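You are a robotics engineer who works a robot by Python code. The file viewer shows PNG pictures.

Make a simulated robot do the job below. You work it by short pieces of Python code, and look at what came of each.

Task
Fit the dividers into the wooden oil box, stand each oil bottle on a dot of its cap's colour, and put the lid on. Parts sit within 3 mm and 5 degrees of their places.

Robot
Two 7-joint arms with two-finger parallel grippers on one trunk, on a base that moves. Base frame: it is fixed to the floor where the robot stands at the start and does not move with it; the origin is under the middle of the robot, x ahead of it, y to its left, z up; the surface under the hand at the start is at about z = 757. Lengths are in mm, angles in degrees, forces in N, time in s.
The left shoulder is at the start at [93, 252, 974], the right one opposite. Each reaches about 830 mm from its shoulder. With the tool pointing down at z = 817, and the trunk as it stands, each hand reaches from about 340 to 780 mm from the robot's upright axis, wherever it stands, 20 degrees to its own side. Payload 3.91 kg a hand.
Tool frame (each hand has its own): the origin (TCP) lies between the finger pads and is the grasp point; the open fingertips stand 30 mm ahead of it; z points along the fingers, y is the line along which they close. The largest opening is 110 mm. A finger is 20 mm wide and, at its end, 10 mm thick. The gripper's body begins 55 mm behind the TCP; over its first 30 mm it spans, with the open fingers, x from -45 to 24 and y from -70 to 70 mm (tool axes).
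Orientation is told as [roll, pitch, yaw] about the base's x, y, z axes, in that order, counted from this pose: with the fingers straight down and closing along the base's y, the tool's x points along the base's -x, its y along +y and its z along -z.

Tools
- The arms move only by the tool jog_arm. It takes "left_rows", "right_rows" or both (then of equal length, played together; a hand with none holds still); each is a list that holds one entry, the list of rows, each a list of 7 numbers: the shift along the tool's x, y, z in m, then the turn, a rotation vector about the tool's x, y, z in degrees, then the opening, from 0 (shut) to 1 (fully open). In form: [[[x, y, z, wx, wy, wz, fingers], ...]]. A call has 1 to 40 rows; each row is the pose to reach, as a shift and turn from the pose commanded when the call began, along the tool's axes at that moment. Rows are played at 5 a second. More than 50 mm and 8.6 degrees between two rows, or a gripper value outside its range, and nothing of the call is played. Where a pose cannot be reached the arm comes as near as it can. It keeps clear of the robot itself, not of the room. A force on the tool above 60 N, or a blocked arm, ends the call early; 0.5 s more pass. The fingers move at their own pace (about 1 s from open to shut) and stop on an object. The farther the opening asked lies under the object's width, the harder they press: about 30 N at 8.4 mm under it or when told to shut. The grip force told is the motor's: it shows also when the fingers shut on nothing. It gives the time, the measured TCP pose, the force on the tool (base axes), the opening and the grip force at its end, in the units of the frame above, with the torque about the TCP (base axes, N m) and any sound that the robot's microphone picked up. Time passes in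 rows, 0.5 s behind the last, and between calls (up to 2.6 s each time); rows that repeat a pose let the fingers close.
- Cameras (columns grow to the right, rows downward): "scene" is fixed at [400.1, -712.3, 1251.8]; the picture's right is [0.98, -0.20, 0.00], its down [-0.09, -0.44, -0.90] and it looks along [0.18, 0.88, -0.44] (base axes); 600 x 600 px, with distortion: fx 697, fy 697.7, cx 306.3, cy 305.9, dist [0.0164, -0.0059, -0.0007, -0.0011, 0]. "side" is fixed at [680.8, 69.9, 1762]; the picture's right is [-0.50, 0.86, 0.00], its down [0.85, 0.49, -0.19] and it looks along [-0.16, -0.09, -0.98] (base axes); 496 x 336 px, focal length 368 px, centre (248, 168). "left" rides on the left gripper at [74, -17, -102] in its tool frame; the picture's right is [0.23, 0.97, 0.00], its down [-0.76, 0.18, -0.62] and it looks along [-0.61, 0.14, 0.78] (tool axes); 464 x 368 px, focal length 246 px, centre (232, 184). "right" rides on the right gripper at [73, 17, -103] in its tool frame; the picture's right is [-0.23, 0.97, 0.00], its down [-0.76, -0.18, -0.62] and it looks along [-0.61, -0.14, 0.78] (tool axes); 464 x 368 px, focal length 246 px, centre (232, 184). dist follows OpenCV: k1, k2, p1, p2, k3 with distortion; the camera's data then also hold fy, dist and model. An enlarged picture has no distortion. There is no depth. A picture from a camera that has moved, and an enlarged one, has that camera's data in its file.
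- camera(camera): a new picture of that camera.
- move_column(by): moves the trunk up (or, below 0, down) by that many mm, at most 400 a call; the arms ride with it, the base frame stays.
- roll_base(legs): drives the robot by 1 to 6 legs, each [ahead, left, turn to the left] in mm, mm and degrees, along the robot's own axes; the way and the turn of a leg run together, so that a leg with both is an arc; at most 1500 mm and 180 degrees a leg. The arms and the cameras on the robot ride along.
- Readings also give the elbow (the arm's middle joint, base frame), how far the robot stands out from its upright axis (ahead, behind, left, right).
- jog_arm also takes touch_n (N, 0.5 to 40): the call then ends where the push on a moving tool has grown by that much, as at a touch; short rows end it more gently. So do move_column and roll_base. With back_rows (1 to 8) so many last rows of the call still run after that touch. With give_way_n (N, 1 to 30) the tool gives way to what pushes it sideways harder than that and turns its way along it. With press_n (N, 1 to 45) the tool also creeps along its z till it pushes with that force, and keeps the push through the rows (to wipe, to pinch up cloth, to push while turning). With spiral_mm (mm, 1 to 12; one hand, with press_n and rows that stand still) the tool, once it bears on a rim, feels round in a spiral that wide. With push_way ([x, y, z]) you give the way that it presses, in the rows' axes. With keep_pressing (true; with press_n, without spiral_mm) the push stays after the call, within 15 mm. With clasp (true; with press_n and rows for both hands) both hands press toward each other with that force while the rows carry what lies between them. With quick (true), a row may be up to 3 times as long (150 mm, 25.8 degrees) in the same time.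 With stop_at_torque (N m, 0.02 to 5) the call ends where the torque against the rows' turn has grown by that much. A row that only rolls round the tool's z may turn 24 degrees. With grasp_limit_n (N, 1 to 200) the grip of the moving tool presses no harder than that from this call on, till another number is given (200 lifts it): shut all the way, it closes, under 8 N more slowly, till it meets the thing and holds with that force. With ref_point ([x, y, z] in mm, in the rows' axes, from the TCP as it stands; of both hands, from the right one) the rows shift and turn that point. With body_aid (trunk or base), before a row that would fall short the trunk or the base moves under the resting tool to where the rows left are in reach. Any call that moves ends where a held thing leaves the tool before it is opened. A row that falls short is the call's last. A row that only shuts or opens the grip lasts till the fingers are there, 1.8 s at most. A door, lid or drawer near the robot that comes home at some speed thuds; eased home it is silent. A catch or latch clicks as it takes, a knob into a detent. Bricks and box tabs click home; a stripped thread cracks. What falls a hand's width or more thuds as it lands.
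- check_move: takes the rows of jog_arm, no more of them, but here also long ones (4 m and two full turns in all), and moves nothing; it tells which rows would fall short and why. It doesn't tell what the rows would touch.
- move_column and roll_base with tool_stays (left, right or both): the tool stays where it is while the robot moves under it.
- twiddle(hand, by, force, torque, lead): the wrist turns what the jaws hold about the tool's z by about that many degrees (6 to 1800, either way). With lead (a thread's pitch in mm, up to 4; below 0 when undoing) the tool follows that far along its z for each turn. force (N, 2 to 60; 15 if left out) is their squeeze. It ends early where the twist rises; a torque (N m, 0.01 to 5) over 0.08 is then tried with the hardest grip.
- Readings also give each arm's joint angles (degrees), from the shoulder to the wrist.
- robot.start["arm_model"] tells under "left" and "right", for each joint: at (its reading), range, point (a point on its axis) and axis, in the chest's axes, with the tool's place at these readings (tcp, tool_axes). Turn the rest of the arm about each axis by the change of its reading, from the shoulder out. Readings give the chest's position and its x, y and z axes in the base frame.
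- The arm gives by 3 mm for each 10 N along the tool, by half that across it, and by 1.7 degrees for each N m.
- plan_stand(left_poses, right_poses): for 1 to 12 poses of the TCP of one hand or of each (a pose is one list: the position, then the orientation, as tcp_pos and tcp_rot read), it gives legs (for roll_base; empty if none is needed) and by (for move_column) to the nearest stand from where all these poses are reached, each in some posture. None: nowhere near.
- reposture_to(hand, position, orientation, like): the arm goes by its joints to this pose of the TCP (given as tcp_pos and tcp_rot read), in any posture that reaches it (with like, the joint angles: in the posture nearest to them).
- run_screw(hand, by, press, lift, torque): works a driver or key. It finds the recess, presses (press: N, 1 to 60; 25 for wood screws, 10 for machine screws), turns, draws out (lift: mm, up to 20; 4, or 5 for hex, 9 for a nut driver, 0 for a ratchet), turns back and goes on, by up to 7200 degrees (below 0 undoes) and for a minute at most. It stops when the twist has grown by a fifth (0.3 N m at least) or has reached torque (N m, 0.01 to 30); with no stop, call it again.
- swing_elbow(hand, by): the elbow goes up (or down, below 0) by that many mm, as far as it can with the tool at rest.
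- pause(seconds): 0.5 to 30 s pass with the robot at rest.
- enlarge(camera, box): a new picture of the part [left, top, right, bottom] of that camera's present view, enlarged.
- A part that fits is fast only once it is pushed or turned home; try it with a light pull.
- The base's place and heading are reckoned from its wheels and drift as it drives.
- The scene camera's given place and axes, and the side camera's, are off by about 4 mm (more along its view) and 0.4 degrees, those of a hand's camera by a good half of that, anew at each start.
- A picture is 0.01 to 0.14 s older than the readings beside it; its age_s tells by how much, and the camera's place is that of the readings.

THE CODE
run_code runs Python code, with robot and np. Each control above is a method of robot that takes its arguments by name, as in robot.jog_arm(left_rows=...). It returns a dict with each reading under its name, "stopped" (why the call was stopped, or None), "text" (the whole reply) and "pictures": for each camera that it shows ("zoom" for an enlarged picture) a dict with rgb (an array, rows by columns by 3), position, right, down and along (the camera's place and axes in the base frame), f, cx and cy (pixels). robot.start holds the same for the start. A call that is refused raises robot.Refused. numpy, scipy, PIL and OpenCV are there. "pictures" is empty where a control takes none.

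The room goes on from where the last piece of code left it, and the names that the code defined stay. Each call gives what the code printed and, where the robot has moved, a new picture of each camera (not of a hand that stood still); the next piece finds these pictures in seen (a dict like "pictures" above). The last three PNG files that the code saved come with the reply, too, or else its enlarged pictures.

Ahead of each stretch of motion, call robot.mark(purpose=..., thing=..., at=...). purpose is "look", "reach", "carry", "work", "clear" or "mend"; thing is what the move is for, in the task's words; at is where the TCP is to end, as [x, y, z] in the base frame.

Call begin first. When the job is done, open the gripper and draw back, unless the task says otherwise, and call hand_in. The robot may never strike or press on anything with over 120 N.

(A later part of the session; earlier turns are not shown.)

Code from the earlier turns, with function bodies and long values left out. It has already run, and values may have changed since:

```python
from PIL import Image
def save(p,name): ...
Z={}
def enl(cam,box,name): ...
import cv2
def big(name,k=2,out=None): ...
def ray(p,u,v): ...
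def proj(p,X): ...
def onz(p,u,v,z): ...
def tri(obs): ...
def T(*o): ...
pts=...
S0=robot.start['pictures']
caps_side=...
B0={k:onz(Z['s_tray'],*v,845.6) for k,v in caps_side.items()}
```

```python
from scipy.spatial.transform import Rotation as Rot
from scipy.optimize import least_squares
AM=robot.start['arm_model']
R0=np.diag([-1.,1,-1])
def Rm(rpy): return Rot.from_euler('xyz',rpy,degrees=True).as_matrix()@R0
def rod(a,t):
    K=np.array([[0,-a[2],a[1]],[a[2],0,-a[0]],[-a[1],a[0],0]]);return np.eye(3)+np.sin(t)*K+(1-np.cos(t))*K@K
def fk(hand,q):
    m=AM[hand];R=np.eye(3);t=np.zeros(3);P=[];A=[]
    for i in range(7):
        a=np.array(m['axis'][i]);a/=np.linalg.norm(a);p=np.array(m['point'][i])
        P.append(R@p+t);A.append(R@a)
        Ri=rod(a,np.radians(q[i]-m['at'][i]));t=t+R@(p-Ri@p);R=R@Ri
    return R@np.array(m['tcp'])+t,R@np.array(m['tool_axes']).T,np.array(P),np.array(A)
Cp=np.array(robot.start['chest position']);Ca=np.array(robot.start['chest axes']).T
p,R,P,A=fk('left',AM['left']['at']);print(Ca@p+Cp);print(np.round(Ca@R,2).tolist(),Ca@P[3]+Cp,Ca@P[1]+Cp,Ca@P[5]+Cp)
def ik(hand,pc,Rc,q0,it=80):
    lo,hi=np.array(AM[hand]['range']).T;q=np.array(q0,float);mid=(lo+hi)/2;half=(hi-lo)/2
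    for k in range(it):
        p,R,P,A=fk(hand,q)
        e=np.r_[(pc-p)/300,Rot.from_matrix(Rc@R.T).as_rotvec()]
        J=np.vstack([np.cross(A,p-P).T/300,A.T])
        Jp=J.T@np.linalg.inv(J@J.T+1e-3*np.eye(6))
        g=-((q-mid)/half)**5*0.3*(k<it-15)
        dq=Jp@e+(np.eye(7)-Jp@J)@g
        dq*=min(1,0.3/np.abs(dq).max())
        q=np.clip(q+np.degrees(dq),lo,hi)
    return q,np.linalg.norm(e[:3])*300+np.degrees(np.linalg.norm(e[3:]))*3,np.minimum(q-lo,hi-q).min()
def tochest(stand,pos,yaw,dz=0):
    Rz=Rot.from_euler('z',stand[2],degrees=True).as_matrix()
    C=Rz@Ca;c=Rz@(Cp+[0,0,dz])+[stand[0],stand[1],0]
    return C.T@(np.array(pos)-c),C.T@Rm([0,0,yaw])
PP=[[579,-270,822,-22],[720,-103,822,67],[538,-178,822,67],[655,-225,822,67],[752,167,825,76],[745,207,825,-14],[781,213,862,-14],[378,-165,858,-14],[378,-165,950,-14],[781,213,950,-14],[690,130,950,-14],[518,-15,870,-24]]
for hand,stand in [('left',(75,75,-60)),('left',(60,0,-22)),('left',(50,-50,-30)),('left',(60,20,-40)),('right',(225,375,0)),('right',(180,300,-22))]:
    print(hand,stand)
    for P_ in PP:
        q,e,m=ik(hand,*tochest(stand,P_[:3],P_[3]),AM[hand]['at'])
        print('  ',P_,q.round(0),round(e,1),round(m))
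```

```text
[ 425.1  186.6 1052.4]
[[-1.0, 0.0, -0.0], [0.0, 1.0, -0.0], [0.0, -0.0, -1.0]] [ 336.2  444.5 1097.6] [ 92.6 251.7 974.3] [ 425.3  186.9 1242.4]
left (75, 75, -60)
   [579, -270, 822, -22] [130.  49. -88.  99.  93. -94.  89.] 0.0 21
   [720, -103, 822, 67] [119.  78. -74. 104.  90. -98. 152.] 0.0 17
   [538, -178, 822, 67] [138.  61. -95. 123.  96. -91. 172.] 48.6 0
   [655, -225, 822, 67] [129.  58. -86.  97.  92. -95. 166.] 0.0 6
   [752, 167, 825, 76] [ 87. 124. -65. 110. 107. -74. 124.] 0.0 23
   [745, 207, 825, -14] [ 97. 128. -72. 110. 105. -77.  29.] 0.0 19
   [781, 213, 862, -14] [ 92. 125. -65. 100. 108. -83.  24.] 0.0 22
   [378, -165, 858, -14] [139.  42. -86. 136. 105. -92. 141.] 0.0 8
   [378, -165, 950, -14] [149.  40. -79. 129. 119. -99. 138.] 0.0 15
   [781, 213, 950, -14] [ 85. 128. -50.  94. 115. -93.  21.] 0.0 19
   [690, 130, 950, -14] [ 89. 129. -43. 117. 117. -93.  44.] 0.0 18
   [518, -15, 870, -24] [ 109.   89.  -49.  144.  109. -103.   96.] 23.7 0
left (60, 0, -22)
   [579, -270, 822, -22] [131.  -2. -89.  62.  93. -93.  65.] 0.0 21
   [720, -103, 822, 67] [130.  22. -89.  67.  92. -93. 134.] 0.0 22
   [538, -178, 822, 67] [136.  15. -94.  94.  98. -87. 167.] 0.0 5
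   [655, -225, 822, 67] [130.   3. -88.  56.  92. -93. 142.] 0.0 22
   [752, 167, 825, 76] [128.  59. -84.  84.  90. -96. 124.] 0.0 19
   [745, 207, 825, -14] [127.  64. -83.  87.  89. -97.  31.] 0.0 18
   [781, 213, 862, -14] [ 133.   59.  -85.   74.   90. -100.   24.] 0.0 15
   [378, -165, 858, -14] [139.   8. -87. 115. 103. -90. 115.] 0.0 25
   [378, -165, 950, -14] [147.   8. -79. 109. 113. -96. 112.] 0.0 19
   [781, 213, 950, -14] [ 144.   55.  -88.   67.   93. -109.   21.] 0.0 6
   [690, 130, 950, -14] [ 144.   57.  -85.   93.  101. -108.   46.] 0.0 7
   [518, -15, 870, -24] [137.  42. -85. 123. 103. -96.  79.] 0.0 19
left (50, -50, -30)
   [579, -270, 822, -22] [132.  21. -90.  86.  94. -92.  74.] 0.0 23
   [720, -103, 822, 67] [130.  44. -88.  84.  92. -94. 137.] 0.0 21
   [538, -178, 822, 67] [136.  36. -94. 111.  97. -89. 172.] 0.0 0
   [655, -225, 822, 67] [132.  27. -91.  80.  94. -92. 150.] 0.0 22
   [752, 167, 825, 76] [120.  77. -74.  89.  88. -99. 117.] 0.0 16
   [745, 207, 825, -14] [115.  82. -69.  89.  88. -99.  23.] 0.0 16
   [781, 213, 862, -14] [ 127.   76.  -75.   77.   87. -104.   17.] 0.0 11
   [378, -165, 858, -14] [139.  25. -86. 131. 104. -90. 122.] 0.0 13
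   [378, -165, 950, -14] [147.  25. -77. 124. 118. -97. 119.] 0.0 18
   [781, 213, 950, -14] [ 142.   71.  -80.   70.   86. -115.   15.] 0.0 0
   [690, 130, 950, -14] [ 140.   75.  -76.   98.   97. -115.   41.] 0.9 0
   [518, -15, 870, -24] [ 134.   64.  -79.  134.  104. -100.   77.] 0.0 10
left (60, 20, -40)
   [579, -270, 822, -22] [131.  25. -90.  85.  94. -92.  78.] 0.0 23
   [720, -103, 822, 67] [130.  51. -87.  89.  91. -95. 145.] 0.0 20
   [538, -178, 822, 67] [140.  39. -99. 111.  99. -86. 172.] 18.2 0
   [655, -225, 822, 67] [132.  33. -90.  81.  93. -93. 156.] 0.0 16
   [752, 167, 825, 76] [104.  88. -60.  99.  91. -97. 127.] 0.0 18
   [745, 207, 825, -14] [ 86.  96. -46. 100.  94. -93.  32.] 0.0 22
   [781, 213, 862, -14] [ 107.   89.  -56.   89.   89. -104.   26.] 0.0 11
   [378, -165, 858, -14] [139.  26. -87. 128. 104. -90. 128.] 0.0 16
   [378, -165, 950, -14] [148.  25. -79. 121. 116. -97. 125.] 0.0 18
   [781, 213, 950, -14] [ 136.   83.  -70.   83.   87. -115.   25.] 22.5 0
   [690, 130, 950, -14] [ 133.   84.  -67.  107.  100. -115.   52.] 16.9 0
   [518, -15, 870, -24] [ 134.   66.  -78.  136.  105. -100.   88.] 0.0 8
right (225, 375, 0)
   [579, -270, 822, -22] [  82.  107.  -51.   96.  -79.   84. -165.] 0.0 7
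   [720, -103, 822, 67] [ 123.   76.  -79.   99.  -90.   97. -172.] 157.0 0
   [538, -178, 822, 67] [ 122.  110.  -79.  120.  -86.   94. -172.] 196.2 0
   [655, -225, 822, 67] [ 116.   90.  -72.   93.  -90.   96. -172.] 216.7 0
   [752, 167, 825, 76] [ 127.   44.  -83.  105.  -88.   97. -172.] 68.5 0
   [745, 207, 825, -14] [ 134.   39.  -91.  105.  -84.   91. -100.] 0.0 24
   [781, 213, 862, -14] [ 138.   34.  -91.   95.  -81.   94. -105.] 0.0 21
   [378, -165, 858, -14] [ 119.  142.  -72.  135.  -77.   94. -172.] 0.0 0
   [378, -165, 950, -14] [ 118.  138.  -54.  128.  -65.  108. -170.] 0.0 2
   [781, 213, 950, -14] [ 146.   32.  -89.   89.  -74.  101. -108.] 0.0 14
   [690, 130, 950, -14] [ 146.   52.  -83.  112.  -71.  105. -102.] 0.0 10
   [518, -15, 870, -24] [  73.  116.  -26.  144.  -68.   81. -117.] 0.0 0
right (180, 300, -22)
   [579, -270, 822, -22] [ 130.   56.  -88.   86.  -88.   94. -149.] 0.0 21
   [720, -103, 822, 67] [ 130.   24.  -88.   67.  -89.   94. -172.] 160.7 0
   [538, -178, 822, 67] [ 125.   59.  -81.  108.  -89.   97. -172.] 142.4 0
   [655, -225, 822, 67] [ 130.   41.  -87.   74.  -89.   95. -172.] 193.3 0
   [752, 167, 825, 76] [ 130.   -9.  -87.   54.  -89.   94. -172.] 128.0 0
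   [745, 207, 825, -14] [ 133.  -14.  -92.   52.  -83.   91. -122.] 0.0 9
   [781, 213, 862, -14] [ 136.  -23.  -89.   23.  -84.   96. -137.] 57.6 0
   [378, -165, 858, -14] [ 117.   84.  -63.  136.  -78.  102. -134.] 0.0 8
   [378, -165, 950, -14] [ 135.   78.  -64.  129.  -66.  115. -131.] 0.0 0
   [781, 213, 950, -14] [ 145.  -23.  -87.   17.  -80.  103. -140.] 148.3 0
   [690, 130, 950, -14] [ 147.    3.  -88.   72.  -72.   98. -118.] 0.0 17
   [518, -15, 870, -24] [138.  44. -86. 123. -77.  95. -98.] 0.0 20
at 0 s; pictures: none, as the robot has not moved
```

```python
PP=[[579,-270,822,-22],[579,-270,920,-22],[538,-178,822,-113],[655,-225,920,-113],[781,213,862,-59],[378,-165,858,-59],[378,-165,950,-59],[781,213,955,-59],[690,130,955,-59],[712,230,955,-59],[518,-15,870,-24],[518,-15,965,-24],[735,171,965,-104]]
for stand in [(0,0,-35),(30,0,-30),(40,30,-25),(60,40,-25),(60,40,-30),(70,60,-25),(70,60,-30),(80,80,-30),(60,60,-22),(90,90,-22),(90,100,-30)]:
    out=[]
    for P_ in PP:
        q,e,m=ik('left',*tochest(stand,P_[:3],P_[3]),AM['left']['at'],it=60)
        out.append(round(m) if e<1 else -round(e))
    print(stand,'edge',round(295.6-(.921*stand[0]-.389*stand[1])),out)
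enl('scene',[0,480,140,600],'c_leg')
```

```text
(0, 0, -35) edge 296 [22, 15, 22, 14, 12, 22, 15, 1, 0, -17, 15, 5, -3]
(30, 0, -30) edge 268 [22, 15, 23, 14, 13, 24, 17, 3, 2, -6, 17, 8, 1]
(40, 30, -25) edge 270 [18, 14, 24, 13, 15, 24, 17, 6, 6, 3, 19, 11, 5]
(60, 40, -25) edge 256 [17, 14, 24, 13, 14, 24, 17, 5, 6, 2, 20, 12, 5]
(60, 40, -30) edge 256 [22, 15, 24, 14, 13, 24, 17, 3, 4, -4, 19, 11, 2]
(70, 60, -25) edge 254 [12, 9, 24, 13, 15, 24, 18, 6, 7, 3, 21, 13, 5]
(70, 60, -30) edge 254 [22, 15, 24, 14, 13, 24, 17, 3, 5, 0, 20, 12, 2]
(80, 80, -30) edge 253 [18, 14, 24, 14, 13, 24, 17, 3, 5, 0, 20, 12, 3]
(60, 60, -22) edge 264 [4, -38, 24, -11, 16, 22, 17, 7, 9, 5, 21, 13, 7]
(90, 90, -22) edge 248 [-56, -178, 22, -21, 16, 15, 15, 8, 9, 6, 22, 14, 7]
(90, 100, -30) edge 252 [13, 9, 24, 13, 14, 23, 17, 4, 6, 1, 21, 13, 4]
c_leg {'position': array([ 400.1, -712.3, 1251.8]), 'right': array([ 1. , -0.2,  0. ]), 'down': array([-0.1, -0.4, -0.9]), 'along': array([ 0.2,  0.9, -0.4]), 'f': 3003.4, 'cx': 1313.4, 'cy': -704.6, 'age_s': 0.021, 'rgb': (600, 600, 3)}
at 0 s; pictures: c_leg.png
```

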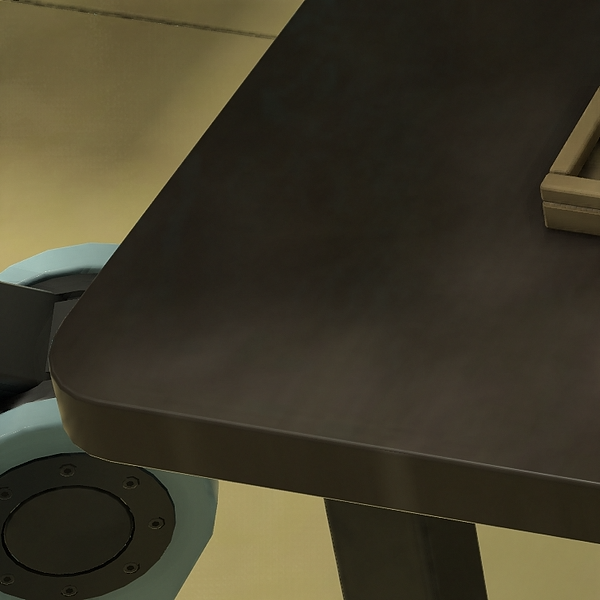

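```python
from scipy.ndimage import map_coordinates, gaussian_filter
from scipy.spatial import ConvexHull
SZ={'scene':(600,600),'side':(496,336),'left':(464,368),'right':(464,368)}
def zoom(cam,base,X,k=6):
    u,v=proj(base,X);W,H=SZ[cam];w=int(np.ceil(W/k));h=int(np.ceil(H/k))
    l=int(np.clip(round(u-w/2),0,W-w));t=int(np.clip(round(v-h/2),0,H-h))
    return robot.enlarge(camera=cam,box=[l,t,l+w,t+h])['pictures']['zoom']
th=np.linspace(0,2*np.pi,90,endpoint=False)
def circ(r,z): return np.c_[r*np.cos(th),r*np.sin(th),np.full(len(th),float(z))]
def capmodel(r=10.55,h=21.4,f=1.6):
    return np.vstack([circ(r-f+f*np.sin(a),-f+f*np.cos(a)) for a in np.linspace(0,np.pi/2,4)]+[circ(r,-h)])
CAP=capmodel();DOT=circ(14,0)
def samp(img,P):
    return np.stack([map_coordinates(img[...,c],[P[...,1]-.5,P[...,0]-.5],order=1,mode='nearest') for c in range(3)],-1)
def outline(p,X,M,n=72):
    uv=proj(p,M+X);hv=uv[ConvexHull(uv).vertices];hv=np.vstack([hv,hv[:1]])
    s=np.r_[0,np.cumsum(np.linalg.norm(np.diff(hv,axis=0),axis=1))];t=np.linspace(0,s[-1],n,endpoint=False)
    f=lambda t:np.c_[np.interp(t%s[-1],s,hv[:,0]),np.interp(t%s[-1],s,hv[:,1])]
    P=f(t);D=f(t+s[-1]/150)-f(t-s[-1]/150);N=np.c_[D[:,1],-D[:,0]];N/=np.linalg.norm(N,axis=1)[:,None]
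    N*=np.sign(((P-P.mean(0))*N).sum(1))[:,None]
    return P,N
def fitsil(p,X,M,rng=(5,2.5,1.2,0.8),scale=True):
    img=gaussian_filter(p['rgb'].astype(float),(0.8,0.8,0));X=np.array(X,float);H,W=img.shape[:2];gro=0
    for R_ in rng:
        mm=p['f']/((X-p['position'])@p['along'])
        P,N=outline(p,X,M);P=P+N*gro
        s=np.linspace(-R_*mm,R_*mm,41)
        Q=P[:,None]+s[None,:,None]*N[:,None]
        a=samp(img,Q-N[:,None]*1.0);b=samp(img,Q+N[:,None]*1.0)
        g=np.linalg.norm(a-b,axis=-1)
        j=g.argmax(1);w=g.max(1);d=s[j]
        ok=(w>12)&(j>0)&(j<40)&(P[:,0]>2)&(P[:,0]<W-2)&(P[:,1]>2)&(P[:,1]<H-2)
        if ok.sum()<12: return None
        A=np.c_[N,np.ones(len(N))][ok]
        r=least_squares(lambda x:np.r_[A@x-d[ok],(x[2]+gro)*(0.5 if R_<2 else 10)],np.zeros(3),loss='cauchy',f_scale=max(R_*mm/6,0.5))
        X=X+(p['right']*r.x[0]+p['down']*r.x[1])/mm;gro+=r.x[2]
    inl=(np.abs(r.fun[:-1])<max(0.25*mm,1)).sum()
    return X,proj(p,X),gro/mm,inl
def draw(p,items,crop=None):
    im=p['rgb'].copy()
    for P in items:
        for u,v in np.atleast_2d(P):
            if 0<=u<im.shape[1] and 0<=v<im.shape[0]: im[int(v),int(u)]=(0,255,255)
    return im
def tile(p,X,M,size=160,half=22):
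    im=draw(p,[outline(p,X,M)[0]]);c=proj(p,X+M.mean(0));mm=p['f']/((X-p['position'])@p['along']);k=size/(2*half*mm)
    return cv2.warpAffine(im,np.array([[k,0,size/2-k*c[0]],[0,k,size/2-k*c[1]]]),(size,size))
def sheet(tl,name,nc=8):
    tl=tl+[np.zeros_like(tl[0])]*((-len(tl))%nc)
    Image.fromarray(np.vstack([np.hstack(tl[i:i+nc]) for i in range(0,len(tl),nc)])).save(name+'.png')
dots_px={'d00':(678,217),'d01':(787,324),'d02':(896,431),'d03':(1007,539),'d10':(575,327),'d11':(685,435),'d12':(794,543),'d13':(905,653),'d20':(471,438),'d21':(580,547),'d22':(689,657),'d23':(801,769)}
DC={'d00':'G','d01':'V','d02':'O','d03':'Y','d10':'W','d11':'Y','d12':'P','d13':'G','d20':'P','d21':'O','d22':'W','d23':'V'}
W0=dict(B0);W0.update({k:onz(Z['s_b1'],v[0]/3,v[1]/3,772) for k,v in dots_px.items()})
OBS=[];tl=[];ZZ={}
for cam in ['side','scene']:
    for k,X in W0.items():
        if cam=='scene' and k[0]=='d' and k not in('d03','d13','d23','d12','d22'): continue
        M=DOT if k[0]=='d' else CAP
        X0=X+(np.array([-3,1,-3.5]) if cam=='scene' else 0)*0+(np.array([-5,1,0]) if cam=='scene' else 0)
        p=zoom(cam,S0[cam],X);ZZ[cam,k]=p
        r=fitsil(p,X0,M)
        if r is None: print(cam,k,'none');continue
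        print(cam,k,r[0]-X,round(r[2],2),r[3]);tl.append(tile(p,r[0],M));OBS.append(dict(cam=cam,name=k,p=p,uv=r[1],n=r[3],drv=0))
sheet(tl,'fit0')
```

```text
side Y1 [ 0.  -0.3  0. ] 0.04 72
side P1 [-1.8  0.8  0.2] 0.04 68
side W1 [ 0.5 -0.1 -0.1] 0.04 72
side O1 [-0.7 -1.5  0.3] -0.06 71
side W2 [-0.3  0.1  0. ] 0.0 72
side G1 [-0.2 -2.3  0.2] -0.03 65
side O2 [ 0.1 -1.3  0.1] -0.06 70
side G2 [ 0.3 -1.7  0.1] -0.03 68
side V1 [-0.2 -0.6  0.1] -0.19 68
side V2 [-0.2 -1.4  0.2] -0.24 71
side P2 [ 1.1 -0.1 -0.2] -0.11 72
side Y2 [ 1.3 -1.2 -0.1] -0.11 72
side d00 [-0.2  0.1  0. ] -0.47 64
side d01 [-0.2  0.   0. ] -0.42 72
side d02 [-0.2  0.2  0. ] -0.48 72
side d03 [-0.   0.3 -0. ] -0.51 72
side d10 [-0.   0.1 -0. ] -0.45 72
side d11 [ 0.  -0.1  0. ] -0.42 72
side d12 [ 0.1  0.  -0. ] -0.46 72
side d13 [ 0.   0.1 -0. ] -0.53 72
side d20 [ 0.2  0.2 -0. ] -0.53 72
side d21 [ 0.1  0.2 -0. ] -0.47 72
side d22 [-0.   0.2 -0. ] -0.5 72
side d23 [-0.1 -0.1  0. ] -0.58 72
scene Y1 [-3.9  1.8  2.1] 0.0 72
scene P1 [-6.1  2.3  2.2] -0.01 71
scene W1 [-3.9  1.7  1.9] -0.05 68
scene O1 [-5.3  1.3  0.5] 0.04 71
scene W2 [-5.6  1.8  1.3] -0.02 71
scene G1 [-5.1  0.8 -0.5] 0.02 63
scene O2 [-4.8  1.1  0.3] 0.0 68
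scene G2 [-4.8  0.9 -0.1] 0.02 63
scene V1 [-5.2  1.3  0.5] 0.01 56
scene V2 [-5.2  0.9 -0.2] -0.01 60
scene P2 [-4.2  1.3  0.9] -0.07 62
scene Y2 [-3.9  0.9  0.2] -0.09 55
scene d03 [-5.6  1.4  0.6] -0.28 59
scene d12 [-5.5  1.3  0.4] -0.43 55
scene d13 [-5.4  1.2  0.3] -0.3 72
scene d22 [-5.7  1.4  0.5] -0.6 55
scene d23 [-5.6  1.2  0.1] -0.34 68
at 0 s; pictures: fit0.png
```

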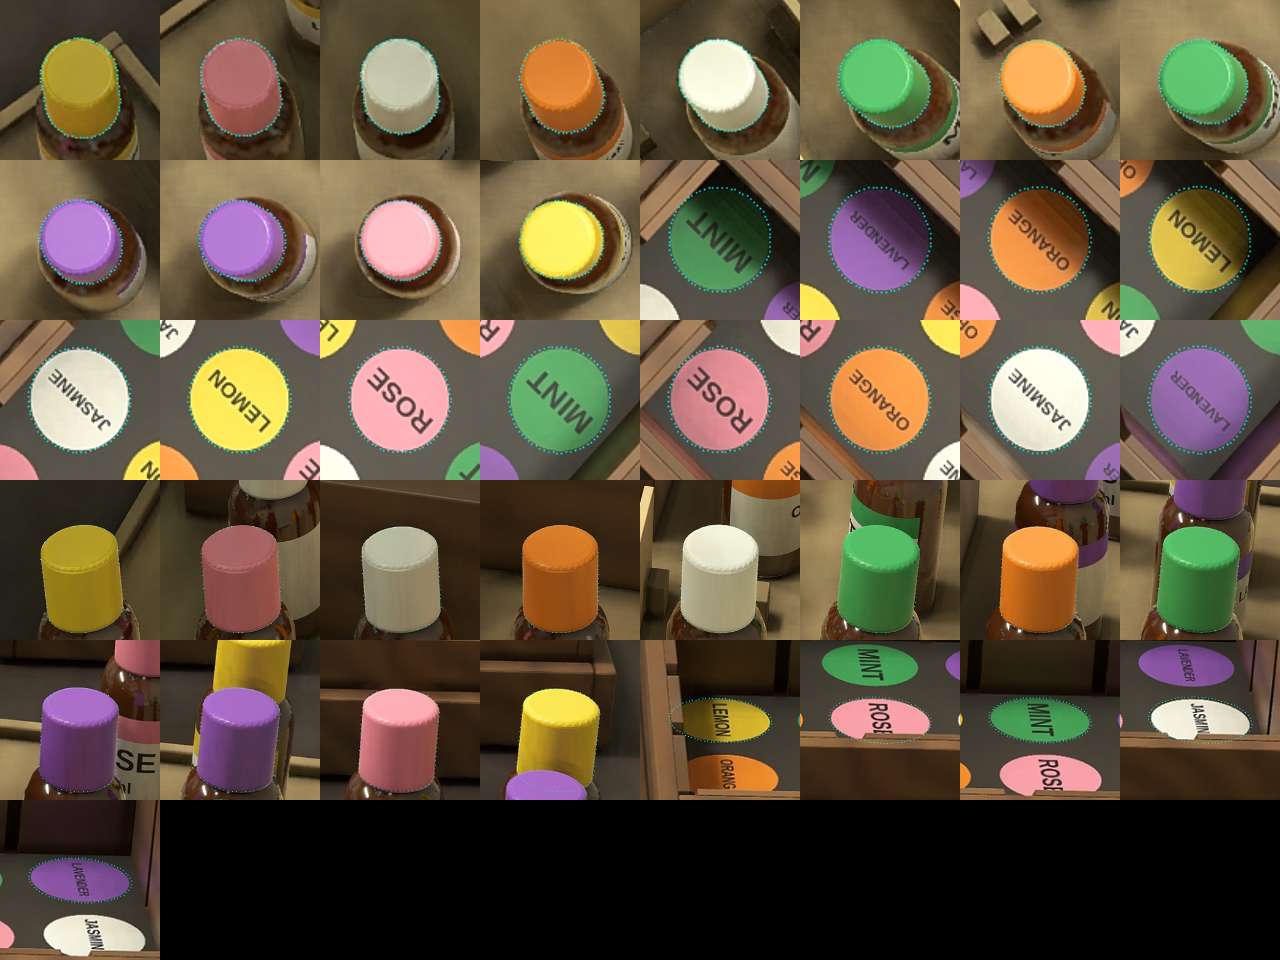

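```python
DOT=circ(13.5,0)
tl=[]
for cam in ['right','left']:
    for k,X in W0.items():
        u,v=proj(S0[cam],X)
        if not(5<u<459 and 5<v<215): continue
        M=DOT if k[0]=='d' else CAP
        p=zoom(cam,S0[cam],X);ZZ[cam,k]=p
        r=fitsil(p,X,M,rng=(8,4,1.5,1))
        if r is None: print(cam,k,'none');continue
        print(cam,k,r[0]-X,round(r[2],2),r[3]);tl.append(tile(p,r[0],M,half=30));ZZ[cam,k,'fit']=r
sheet(tl,'fit1')
DV0={'LA':[[643.3,-296.4,810.7],[514.5,-243.5,811]],'S1':[[518.1,-225.9,810.5],[558,-129.5,810.4]],'S2':[[577,-250.4,810],[616,-155.7,810]],'S3':[[635.6,-274.2,810],[676.4,-176,810]],'LB':[[693.6,-166.6,811],[748.2,-39.5,811]]}
for cam in ['side','scene']:
    for k,v in DV0.items():
        for i in (0,1): ZZ[cam,k,i]=zoom(cam,S0[cam],np.array(v[i])-[0,0,12])
    for i,X in enumerate([[415.9,-38.5,834],[564.6,-107.7,833],[619,10,833],[472,77.5,834],[518,-15,850]]): ZZ[cam,'lid',i]=zoom(cam,S0[cam],X)
def crop(p,X,half=25,size=300):
    c=proj(p,X);mm=p['f']/((np.array(X)-p['position'])@p['along']);k=size/(2*half*mm)
    q=dict(p);q['rgb']=cv2.warpAffine(p['rgb'],np.array([[k,0,size/2-k*c[0]+k/2-.5],[0,k,size/2-k*c[1]+k/2-.5]]),(size,size),flags=cv2.INTER_CUBIC)
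    q['f']=p['f']*k;q['cx']=size/2+k*(p['cx']-c[0]);q['cy']=size/2+k*(p['cy']-c[1]);return q
CR={}
for cam in ['side','scene']:
    tl=[]
    for i in (0,1):
        for k,v in DV0.items():
            CR[cam,k,i]=crop(ZZ[cam,k,i],np.array(v[i])+([-3,0,0] if cam=='scene' else [2,0,0]),half=15);tl.append(CR[cam,k,i]['rgb'])
    sheet(tl,'ends_'+cam,5)
```

```text
right Y1 [-0.2 -0.2 -0.1] -0.08 71
right P1 [-2.2  0.8 -1.9] -0.01 70
right W1 [-0.6 -0.9 -0.3] -0.06 71
right O1 [-2.1 -1.7 -1.3] -0.04 72
right W2 [-2.1  0.5 -1.7] -0.08 67
right G1 [-2.6 -2.3 -1.6] -0.05 56
right O2 [-2.2 -1.8 -1.4] -0.09 63
right G2 [-2.1 -3.3 -1. ] 1.06 34
right V1 [-2.6 -1.8 -1.7] -0.03 52
right V2 [-2.9 -2.7 -1.7] 0.13 53
right P2 [-2.1 -0.3 -1.6] 0.15 16
right Y2 [-2.3 -2.7 -1.3] -0.0 46
right d00 [-4.5  4.2 -4.2] -0.05 10
right d01 [-2.6  2.5 -2.5] -0.11 11
right d02 [-2.5  7.9 -3.4] 1.82 18
right d03 [-4.1  1.4 -3.4] 1.75 17
right d10 none
right d11 none
right d12 [-3.5 -3.  -2.2] 0.07 52
right d13 [-3.6 -3.2 -2.2] -0.03 72
right d20 none
right d21 [ 4.  -2.7  3.6] 0.02 11
right d22 [ 2.6 -6.7  3.2] -4.03 20
right d23 [ 8.2 -6.3  7.5] 8.14 16
left G2 [5.7 6.1 5.5] 5.93 26
left V1 [ 2.4 -8.4  0.3] 0.36 16
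left V2 [-5.5  9.5 -2.5] 1.7 6
left P2 none
left Y2 none
left d00 [-3.6 -2.3 -3.2] 3.38 11
left d01 [-3.7  1.9 -2.5] 2.67 17
left d02 [-4.1  0.3 -3.1] 2.84 21
left d03 [-4.1  2.5 -2.7] 2.55 22
left d10 [-6.6  0.5 -5. ] -0.06 70
left d11 [3.9 0.1 3. ] 0.04 8
left d12 [-1.1  1.4 -0.6] 0.05 8
left d20 none
at 0 s; pictures: fit1.png, ends_side.png, ends_scene.png
```

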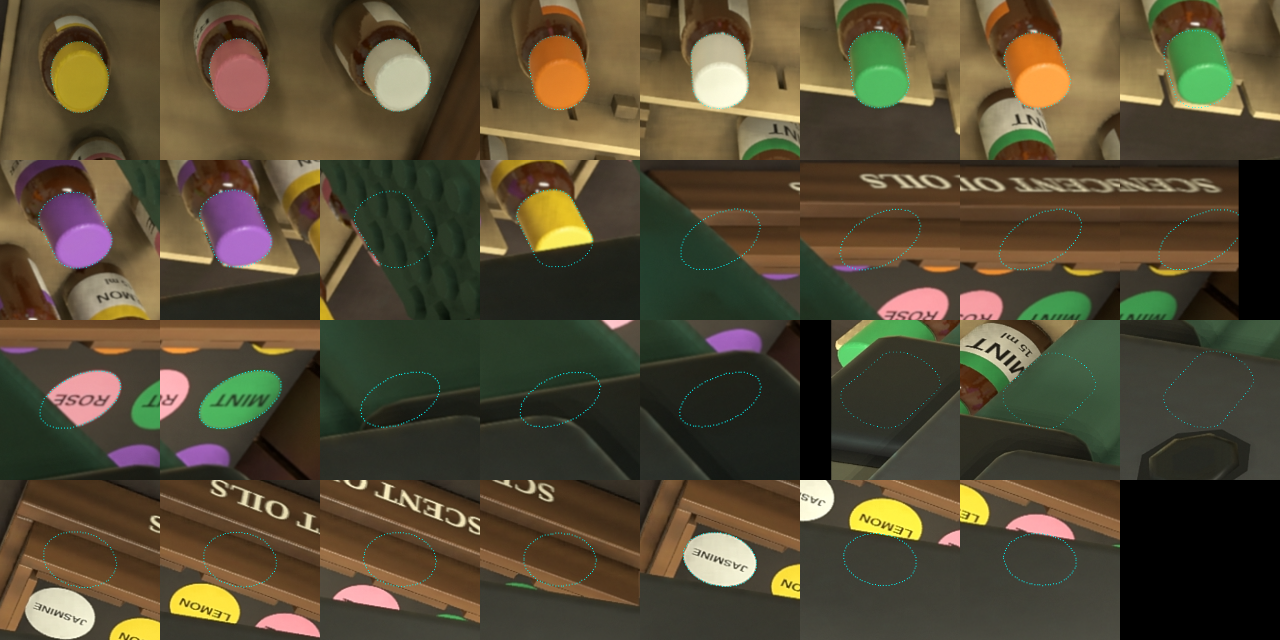

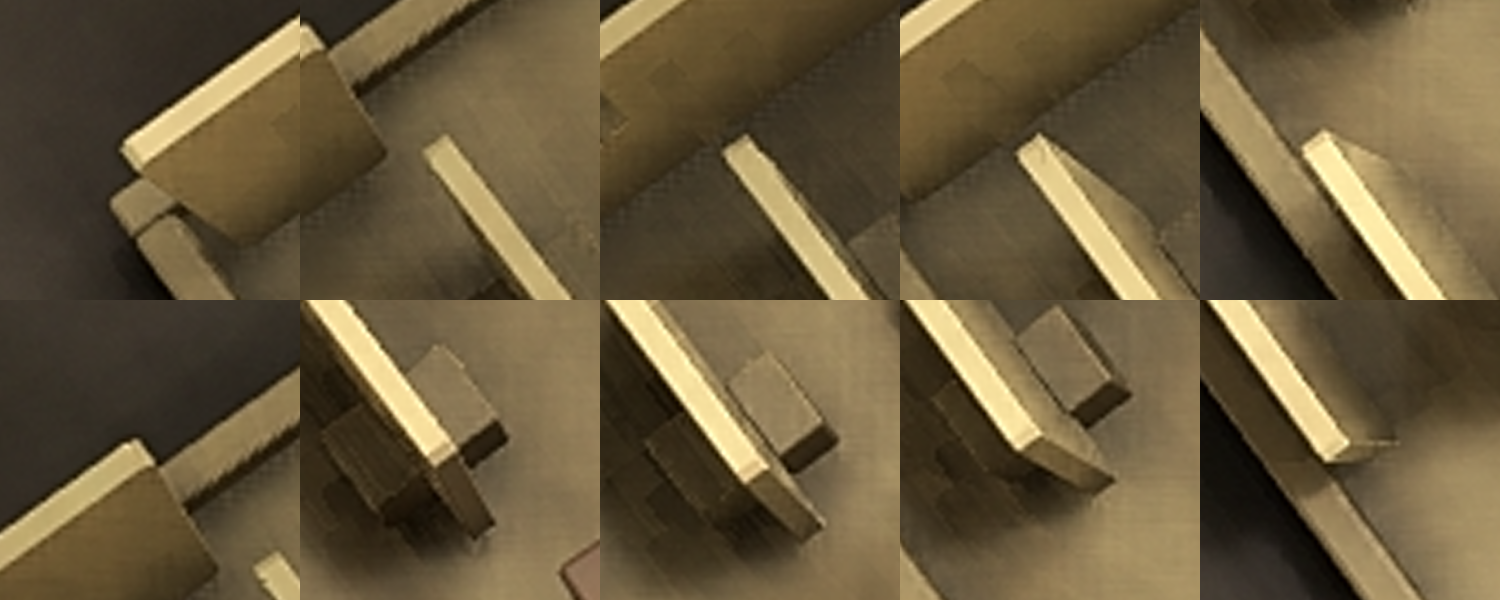

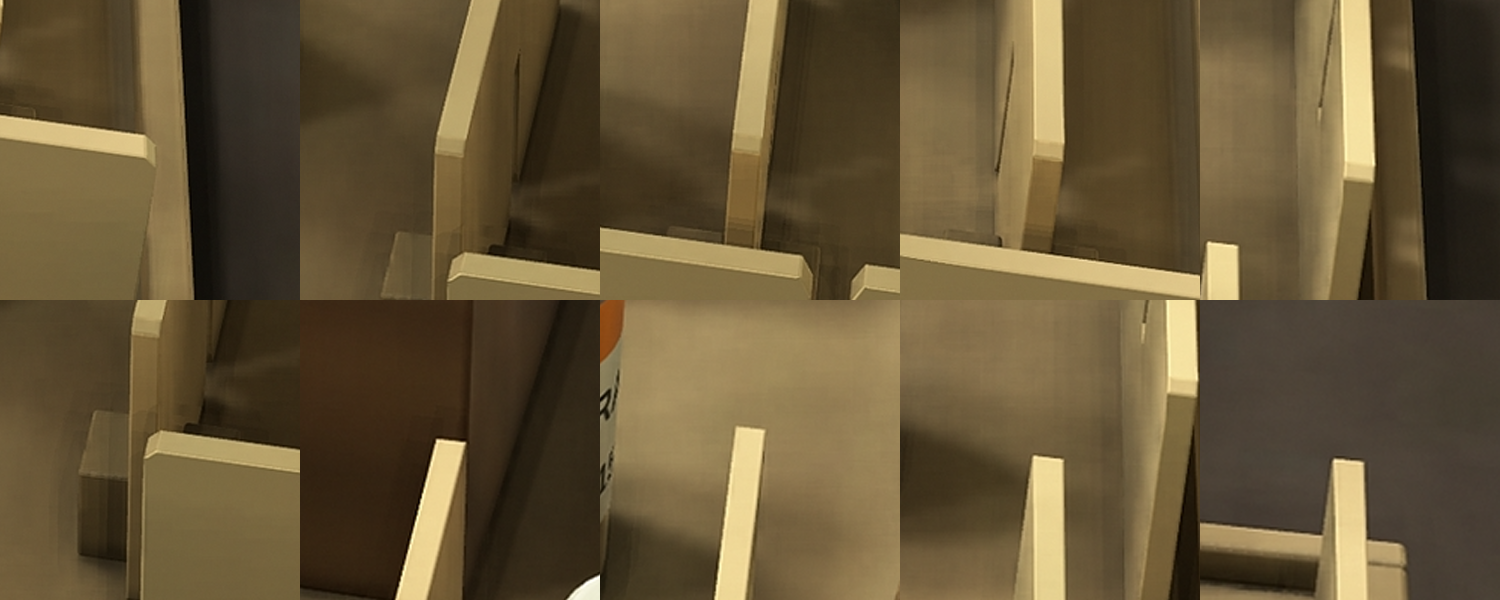

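```python
for k in ['Y1','P1','W1','O1','W2','G1','O2','V1','V2','d12','d13']:
    r=ZZ['right',k,'fit'];OBS.append(dict(cam='right',name=k,p=ZZ['right',k],uv=r[1],n=r[3],drv=0,pose='r0'))
r=ZZ['left','d10','fit'];OBS.append(dict(cam='left',name='d10',p=ZZ['left','d10'],uv=r[1],n=r[3],drv=0,pose='l0'))
enl('left',[290,130,440,260],'l_f1');big('l_f1',2.5)
enl('left',[10,85,160,205],'l_f2');big('l_f2',2.5)
enl('side',[165,0,250,62],'s_f');big('s_f',2)
```

```text
l_f1 {'position': array([ 352.4,  170. , 1154.4]), 'right': array([-0.2,  1. ,  0. ]), 'down': array([0.8, 0.2, 0.6]), 'along': array([ 0.6,  0.1, -0.8]), 'f': 696.9, 'cx': -144.5, 'cy': 152.9, 'age_s': 0.026, 'rgb': (368, 464, 3)}
l_f2 {'position': array([ 352.4,  170. , 1154.4]), 'right': array([-0.2,  1. ,  0. ]), 'down': array([0.8, 0.2, 0.6]), 'along': array([ 0.6,  0.1, -0.8]), 'f': 755.0, 'cx': 682.8, 'cy': 303.6, 'age_s': 0.026, 'rgb': (368, 464, 3)}
s_f {'position': array([ 680.8,   69.9, 1762. ]), 'right': array([-0.5,  0.9,  0. ]), 'down': array([ 0.8,  0.5, -0.2]), 'along': array([-0.2, -0.1, -1. ]), 'f': 1996.7, 'cx': 467.5, 'cy': 910.5, 'age_s': 0.045, 'rgb': (336, 496, 3)}
at 0 s; pictures: l_f1.png, l_f2.png, s_f.png
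```

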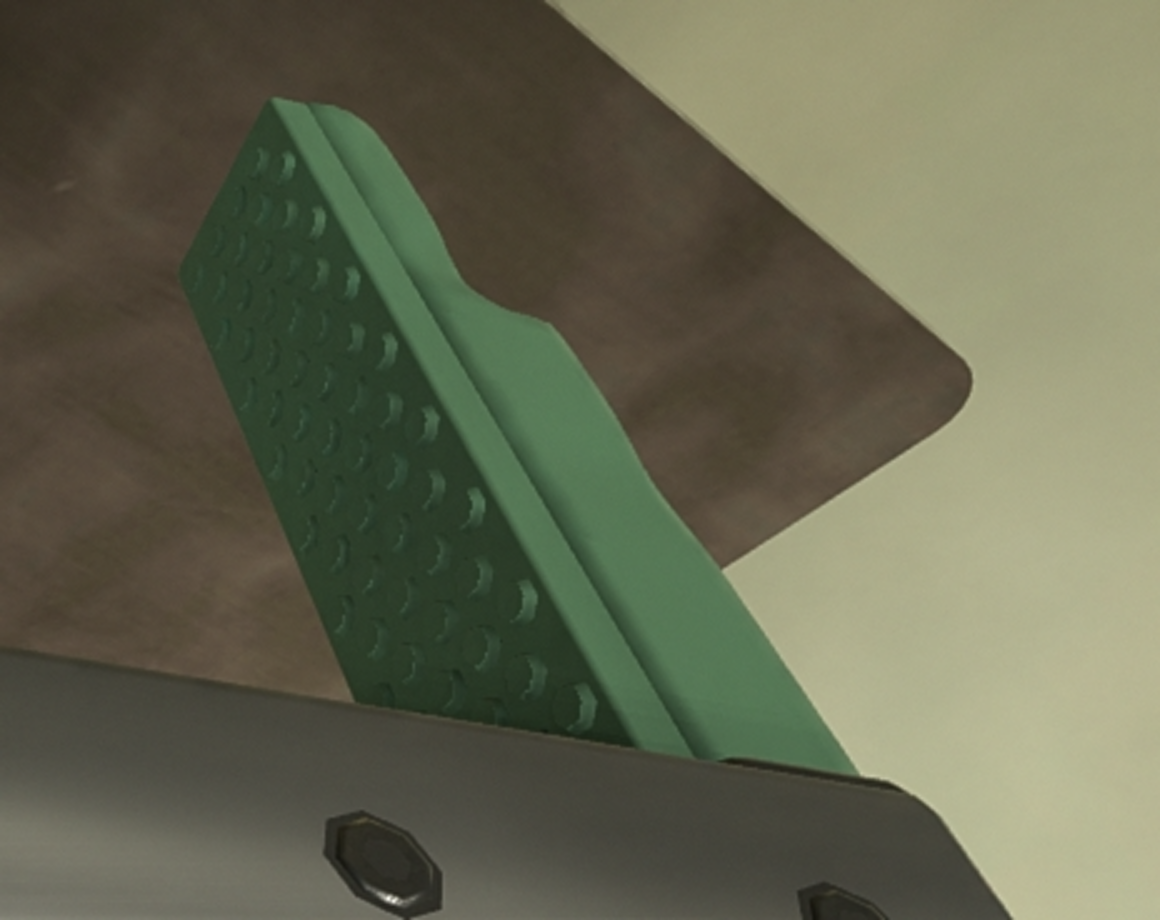

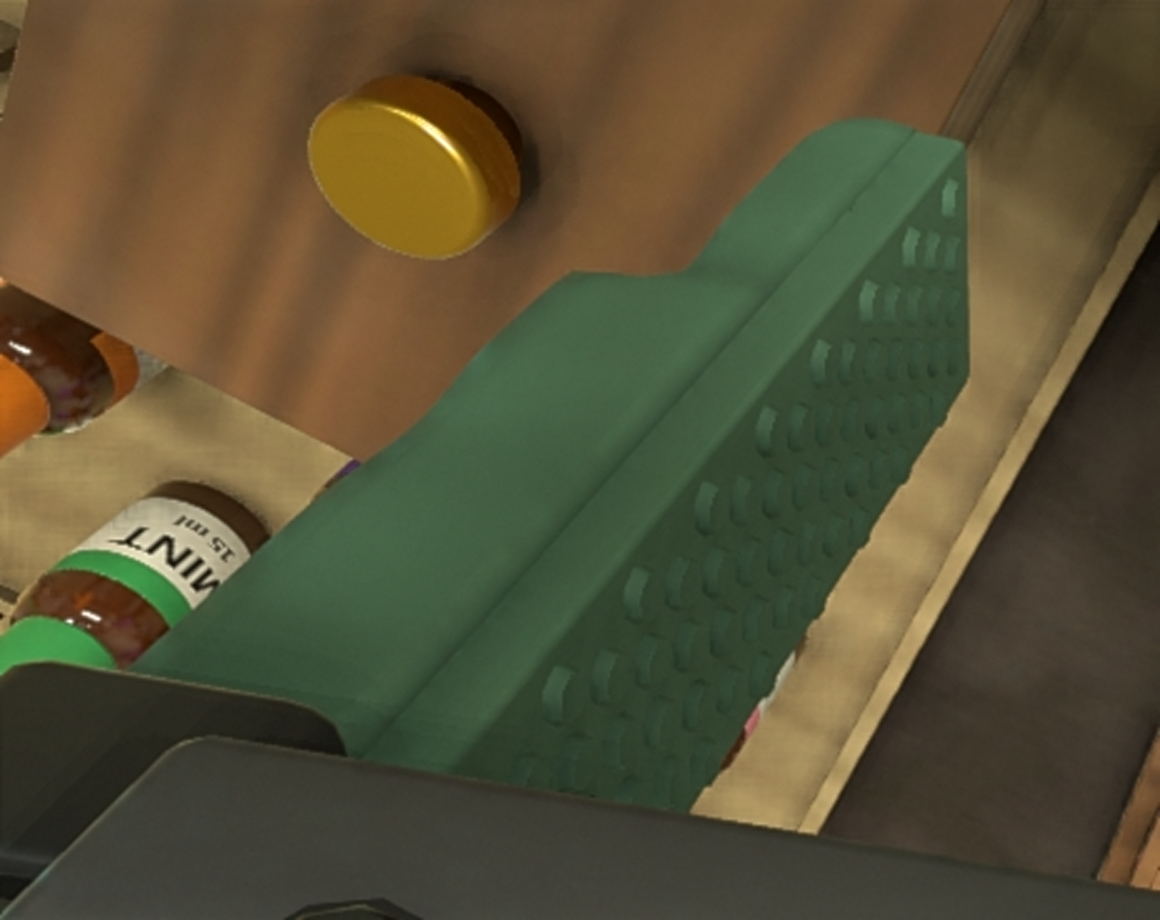

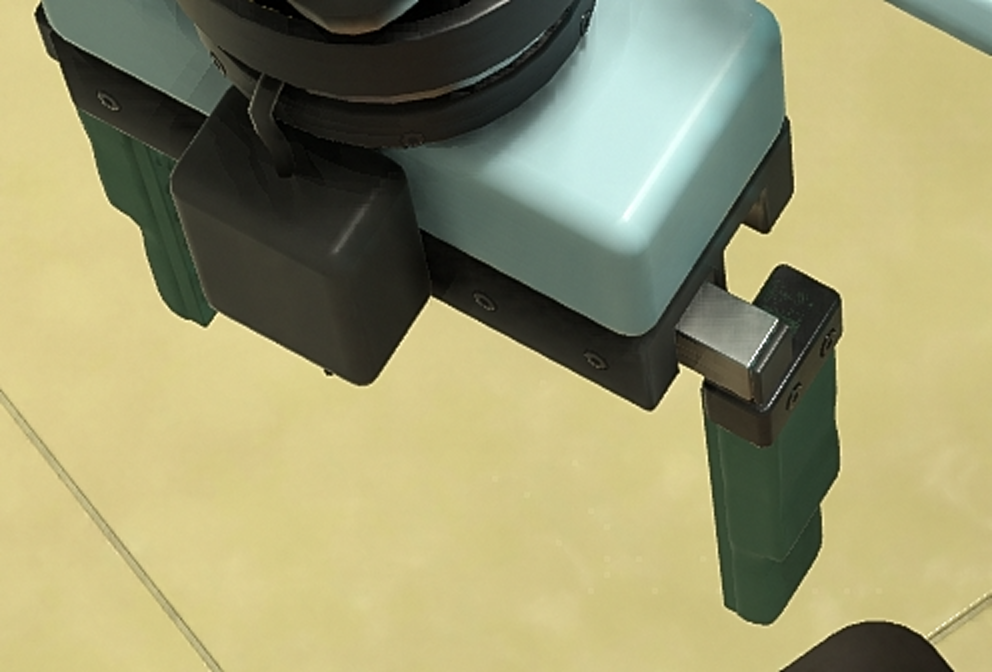

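```python
st=robot.start
Rt=Rm(st['left_tcp_rot']);pt=np.array(st['left_tcp_pos'])
def tool_on(p,u,v,ax,val,Rt=Rt,pt=pt):
    o,d=ray(p,u,v);o=Rt.T@(o-pt);d=Rt.T@d;return o+d*(val-o[ax])/d[ax]
np.set_printoptions(precision=2,suppress=True)
print('tip corners on y plane',[tool_on(Z['l_f1'],U/2.5,V/2.5,1,55) for U,V in [(273,97),(180,272)]],[tool_on(Z['l_f2'],U/2.5,V/2.5,1,-55) for U,V in [(964,143),(969,378)]])
print('tip corners on z=30',[tool_on(Z['l_f1'],U/2.5,V/2.5,2,30) for U,V in [(273,97),(180,272)]],[tool_on(Z['l_f2'],U/2.5,V/2.5,2,30) for U,V in [(964,143),(969,378)]])
for U,V in [(273,97),(340,107),(378,138),(465,285),(552,324),(650,480),(722,570),(860,778),(637,748)]: print(tool_on(Z['l_f1'],U/2.5,V/2.5,0,10))
for U,V in [(964,143),(860,118),(810,135),(690,268),(572,272),(410,430),(135,667),(455,772)]: print(tool_on(Z['l_f2'],U/2.5,V/2.5,0,10))
ends={('side',0):[(131,159),(135,144),(134,143),(128,145),(115,139)],('side',1):[(145,148),(145,159),(156,175),(134,143),(140,155)],
('scene',0):[(155,156),(148,154),(146,151),(148,159),(159,181)],('scene',1):[(146,147),(151,143),(150,131),(148,160),(148,163)]}
for (cam,i),L in ends.items():
    for k,uv in zip(DV0,L): OBS.append(dict(cam=cam,name=k+str(i),p=CR[cam,k,i],uv=np.array(uv,float),sig=0.4,drv=0))
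for k,v in DV0.items():
    for i in (0,1): W0[k+str(i)]=np.array(v[i])
for n,key in [('lip00','lip near -x'),('lip20','lip near +x'),('lip03','lip far -x'),('lip23','lip far +x')]:
    W0[n]=T(*pts[key])[0]
    for nm,k,U,V in pts[key]: OBS.append(dict(cam='side' if nm[0]=='s' else 'scene',name=n,p=Z[nm],uv=np.array([U/k,V/k]),sig=0.8,drv=0))
CAMS=['scene','side','left','right']
def camR(p): return np.array([p['right'],p['down'],p['along']]).T
def corrcam(p,e,drift=None,pe=None):
    R=camR(p);o=np.array(p['position'])+R@e[:3];R=R@rod_v(e[3:])
    if pe is not None: o=o+pe[:3];R=rod_v(pe[3:])@R
    if drift is not None:
        D=rod_v([0,0,drift[2]]);o=D@(o-PIV)+PIV+[drift[0],drift[1],0];R=D@R
    q=dict(p);q.update(position=o,right=R[:,0],down=R[:,1],along=R[:,2]);return q
def rod_v(v):
    v=np.radians(v);n=np.linalg.norm(v)
    return np.eye(3) if n<1e-12 else rod(v/n,n)
PIV=np.array([50.,20,0])
def BA(verbose=True):
    # world = the robot's reckoned frame after the drive; what was seen before the drive by a hand gets the drift
    global SOL
    names=[k for k in W0 if k[0]!='d' and any(o['name']==k for o in OBS)]
    poses=sorted({o['pose'] for o in OBS if 'pose' in o})
    x0=np.r_[np.zeros(24),np.zeros(3),735,171,772,-13.7,35,35,np.concatenate([W0[k] for k in names]),np.zeros(6*len(poses)),0]
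    def unpack(x):
        E={c:x[6*i:6*i+6] for i,c in enumerate(CAMS)};dr=x[24:27];b=x[27:33]
        W={k:x[33+3*i:36+3*i] for i,k in enumerate(names)};n=33+3*len(names)
        PE={k:x[n+6*i:n+6*i+6] for i,k in enumerate(poses)}
        Rb=rod_v([0,0,b[3]])
        for i in range(3):
            for j in range(4): W['d%d%d'%(i,j)]=b[:3]+Rb@[(i-1)*b[4],(j-1.5)*b[5],0]
        return E,dr,b,W,PE
    def res(x,full=False):
        E,dr,b,W,PE=unpack(x);r=[];cache={}
        for o in OBS:
            p=o['p'];key=(o['cam'],o.get('pose'))
            if key not in cache: cache[key]=corrcam(p,E[o['cam']],dr if o['drv']==0 else None,PE.get(o.get('pose')))
            q=cache[key];d=W[o['name']]-q['position'];z=d@q['along']
            e=(np.array([d@q['right'],d@q['down']])/z-(o['uv']-[p['cx'],p['cy']])/p['f'])*z
            r.append(e if full else e/o.get('sig',0.2))
        if full: return r
        for c in CAMS: r+=[E[c][:3]/([2.5,2.5,4] if c in('scene','side') else [1.5,1.5,2.5]),E[c][3:]/(0.3 if c in('scene','side') else 0.2)]
        r.append(dr/([3,3,0.7] if any(o['drv'] for o in OBS) else 0.01))
        for k in poses: r+=[PE[k][:3]/0.3,PE[k][3:]/0.07]
        for grp,s in [([k for k in names if k in B0],0.1),([k for k in names if k[:2] in DV0],0.4),([k for k in names if k[:3]=='lip'],0.2)]:
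            zs=np.array([W[k][2] for k in grp]);r.append((zs-zs.mean())/s)
        r.append([(b[4]-b[5])/0.05,x[-1]])
        for f in EXTRA: r.append(f(E,dr,b,W))
        return np.concatenate(r)
    s=least_squares(res,x0,loss='soft_l1',f_scale=2,x_scale='jac')
    E,dr,b,W,PE=unpack(s.x);SOL=dict(E=E,dr=dr,b=b,W=W,PE=PE)
    r=res(s.x,True)
    if verbose:
        for c in CAMS: print(c,E[c])
        print('drift',dr,'box',b)
        for k in PE: print(k,PE[k])
        print('rms',np.sqrt(np.mean(np.square(r))))
        for o,e in zip(OBS,r):
            if np.abs(e).max()>2.5*o.get('sig',0.2): print('  out',o['cam'],o.get('pose'),o['name'],e)
EXTRA=[]
BA()
for k,v in SOL['W'].items(): print(k,v)
```

```text
tip corners on y plane [array([11.18, 55.  , 34.5 ]), array([-8.46, 55.  , 34.86])] [array([ 16.35, -55.  ,  22.8 ]), array([ -1.69, -55.  ,  23.22])]
tip corners on z=30 [array([13.22, 52.62, 30.  ]), array([-5.57, 52.44, 30.  ])] [array([ 13.07, -57.18,  30.  ]), array([ -5.74, -57.05,  30.  ])]
[10.   56.38 37.1 ]
[10.   63.3  38.04]
[10.   65.38 33.34]
[10.   64.58 10.46]
[10.   70.72  7.17]
[ 10.    69.9  -11.26]
[ 10.    70.81 -19.91]
[ 10.    70.44 -37.07]
[ 10.    55.65 -37.6 ]
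[ 10.   -59.23  36.75]
[ 10.   -66.84  37.18]
[ 10.   -68.76  32.57]
[ 10.   -68.04  10.17]
[ 10.   -73.55   6.8 ]
[ 10.   -73.   -12.73]
[ 10.   -73.5  -34.32]
[ 10.   -58.75 -37.55]
scene [ 1.85  2.02 -1.04 -0.16  0.13 -0.31]
side [-0.21 -2.18  3.29 -0.16  0.1   0.02]
left [ 0.2   1.55 -0.1  -0.27  0.03 -0.06]
right [ 0.37 -0.83 -1.64 -0.03  0.03  0.05]
drift [-0. -0.  0.] box [736.57 171.45 766.81 -13.87  34.99  34.98]
l0 [ 0.04  0.02  0.04  0.   -0.03  0.01]
r0 [-0.03  0.02 -0.    0.01 -0.   -0.  ]
rms 0.22001528887635768
Y1 [ 376.72 -164.58  841.79]
P1 [ 427.84 -161.3   841.79]
W1 [ 442.28 -100.26  841.79]
O1 [ 499.23 -165.87  841.76]
W2 [ 559.58 -207.44  841.77]
G1 [ 633.47 -195.85  841.77]
O2 [ 601.   -120.85  841.77]
G2 [ 668.72 -126.22  841.77]
V1 [628.06 -58.67 841.74]
V2 [693.95 -72.16 841.77]
P2 [668.2   -2.03 841.77]
Y2 [714.57 -30.62 841.79]
LA0 [ 646.14 -297.21  804.78]
LA1 [ 515.46 -243.44  804.93]
S10 [ 519.12 -226.92  804.74]
S11 [ 559.9  -128.68  804.78]
S20 [ 578.19 -251.4   804.83]
S21 [ 618.88 -153.08  804.76]
S30 [ 637.28 -275.79  804.72]
S31 [ 677.93 -177.25  804.69]
LB0 [ 695.7  -169.94  804.68]
LB1 [750.6  -39.44 804.73]
lip00 [662.37 110.5  806.13]
lip20 [775.27  83.35 806.12]
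lip03 [698.77 261.28 806.08]
lip23 [811.05 232.65 806.1 ]
d00 [690.03 128.89 766.81]
d01 [698.41 162.86 766.81]
d02 [706.8  196.82 766.81]
d03 [715.18 230.78 766.81]
d10 [724.   120.51 766.81]
d11 [732.38 154.47 766.81]
d12 [740.77 188.43 766.81]
d13 [749.15 222.39 766.81]
d20 [757.97 112.12 766.81]
d21 [766.35 146.08 766.81]
d22 [774.73 180.05 766.81]
d23 [783.12 214.01 766.81]
at 0 s; pictures: none, as the robot has not moved
```

```python
def cam_of(p,cam,pose=None,drv=1):
    return corrcam(p,SOL['E'][cam],SOL['dr'] if (drv==0 or cam in('scene','side')) else None,SOL['PE'].get(pose))
def ortho(q,C,ax,ay,hw,hh,k=8,grid=None):
    u=(np.arange(int(2*hw*k))+.5)/k-hw;v=hh-(np.arange(int(2*hh*k))+.5)/k
    X=np.array(C)+u[None,:,None]*np.array(ax)+v[:,None,None]*np.array(ay)
    uv=proj(q,X.reshape(-1,3)).reshape(len(v),len(u),2).astype(np.float32)-.5
    im=cv2.remap(q['rgb'],uv[...,0],uv[...,1],cv2.INTER_CUBIC)
    if grid:
        ov=im.copy()
        for g in grid[0]: cv2.line(ov,(int((g+hw)*k),0),(int((g+hw)*k),im.shape[0]),(0,255,255),1)
        for g in grid[1]: cv2.line(ov,(0,int((hh-g)*k)),(im.shape[1],int((hh-g)*k)),(0,255,255),1)
        im=cv2.addWeighted(ov,.5,im,.5,0)
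    return im
def boxaxes():
    b=SOL['b'];R=rod_v([0,0,b[3]]);return b[:3].copy(),R[:,0],R[:,1]
C,bx,by=boxaxes()
p=robot.enlarge(camera='side',box=[229,236,314,322])['pictures']['zoom'];Z['s_b2']=p
im=ortho(cam_of(p,'side'),[C[0],C[1],806.1],by,-bx,88,70,8,grid=([-70.7,-35,0,35,70.7],[-53.2,-17.5,17.5,53.2]))
Image.fromarray(np.clip(im*1.3,0,255).astype('uint8')).save('o1.png')
im=ortho(cam_of(Z['c_b1'],'scene'),C+by*68.5+[0,0,20],bx,[0,0,1],62,28,11,grid=([-53.2,-17.5,17.5,53.2],[-20,19.3]))
Image.fromarray(np.clip(im*1.8,0,255).astype('uint8')).save('o2.png')
a,b_=SOL['W']['LA0'],SOL['W']['LA1'];d=(a-b_)/np.linalg.norm(a-b_);n=np.array([d[1],-d[0],0])
im=ortho(cam_of(Z['c_div'],'scene'),(a+b_)/2+n*1.5-[0,0,19],d,[0,0,1],76,28,9,grid=([-70.7,-35,0,35,70.7],[-20,0,20]))
Image.fromarray(im).save('o3.png')
```

```text
at 0 s; pictures: o1.png, o2.png, o3.png
```

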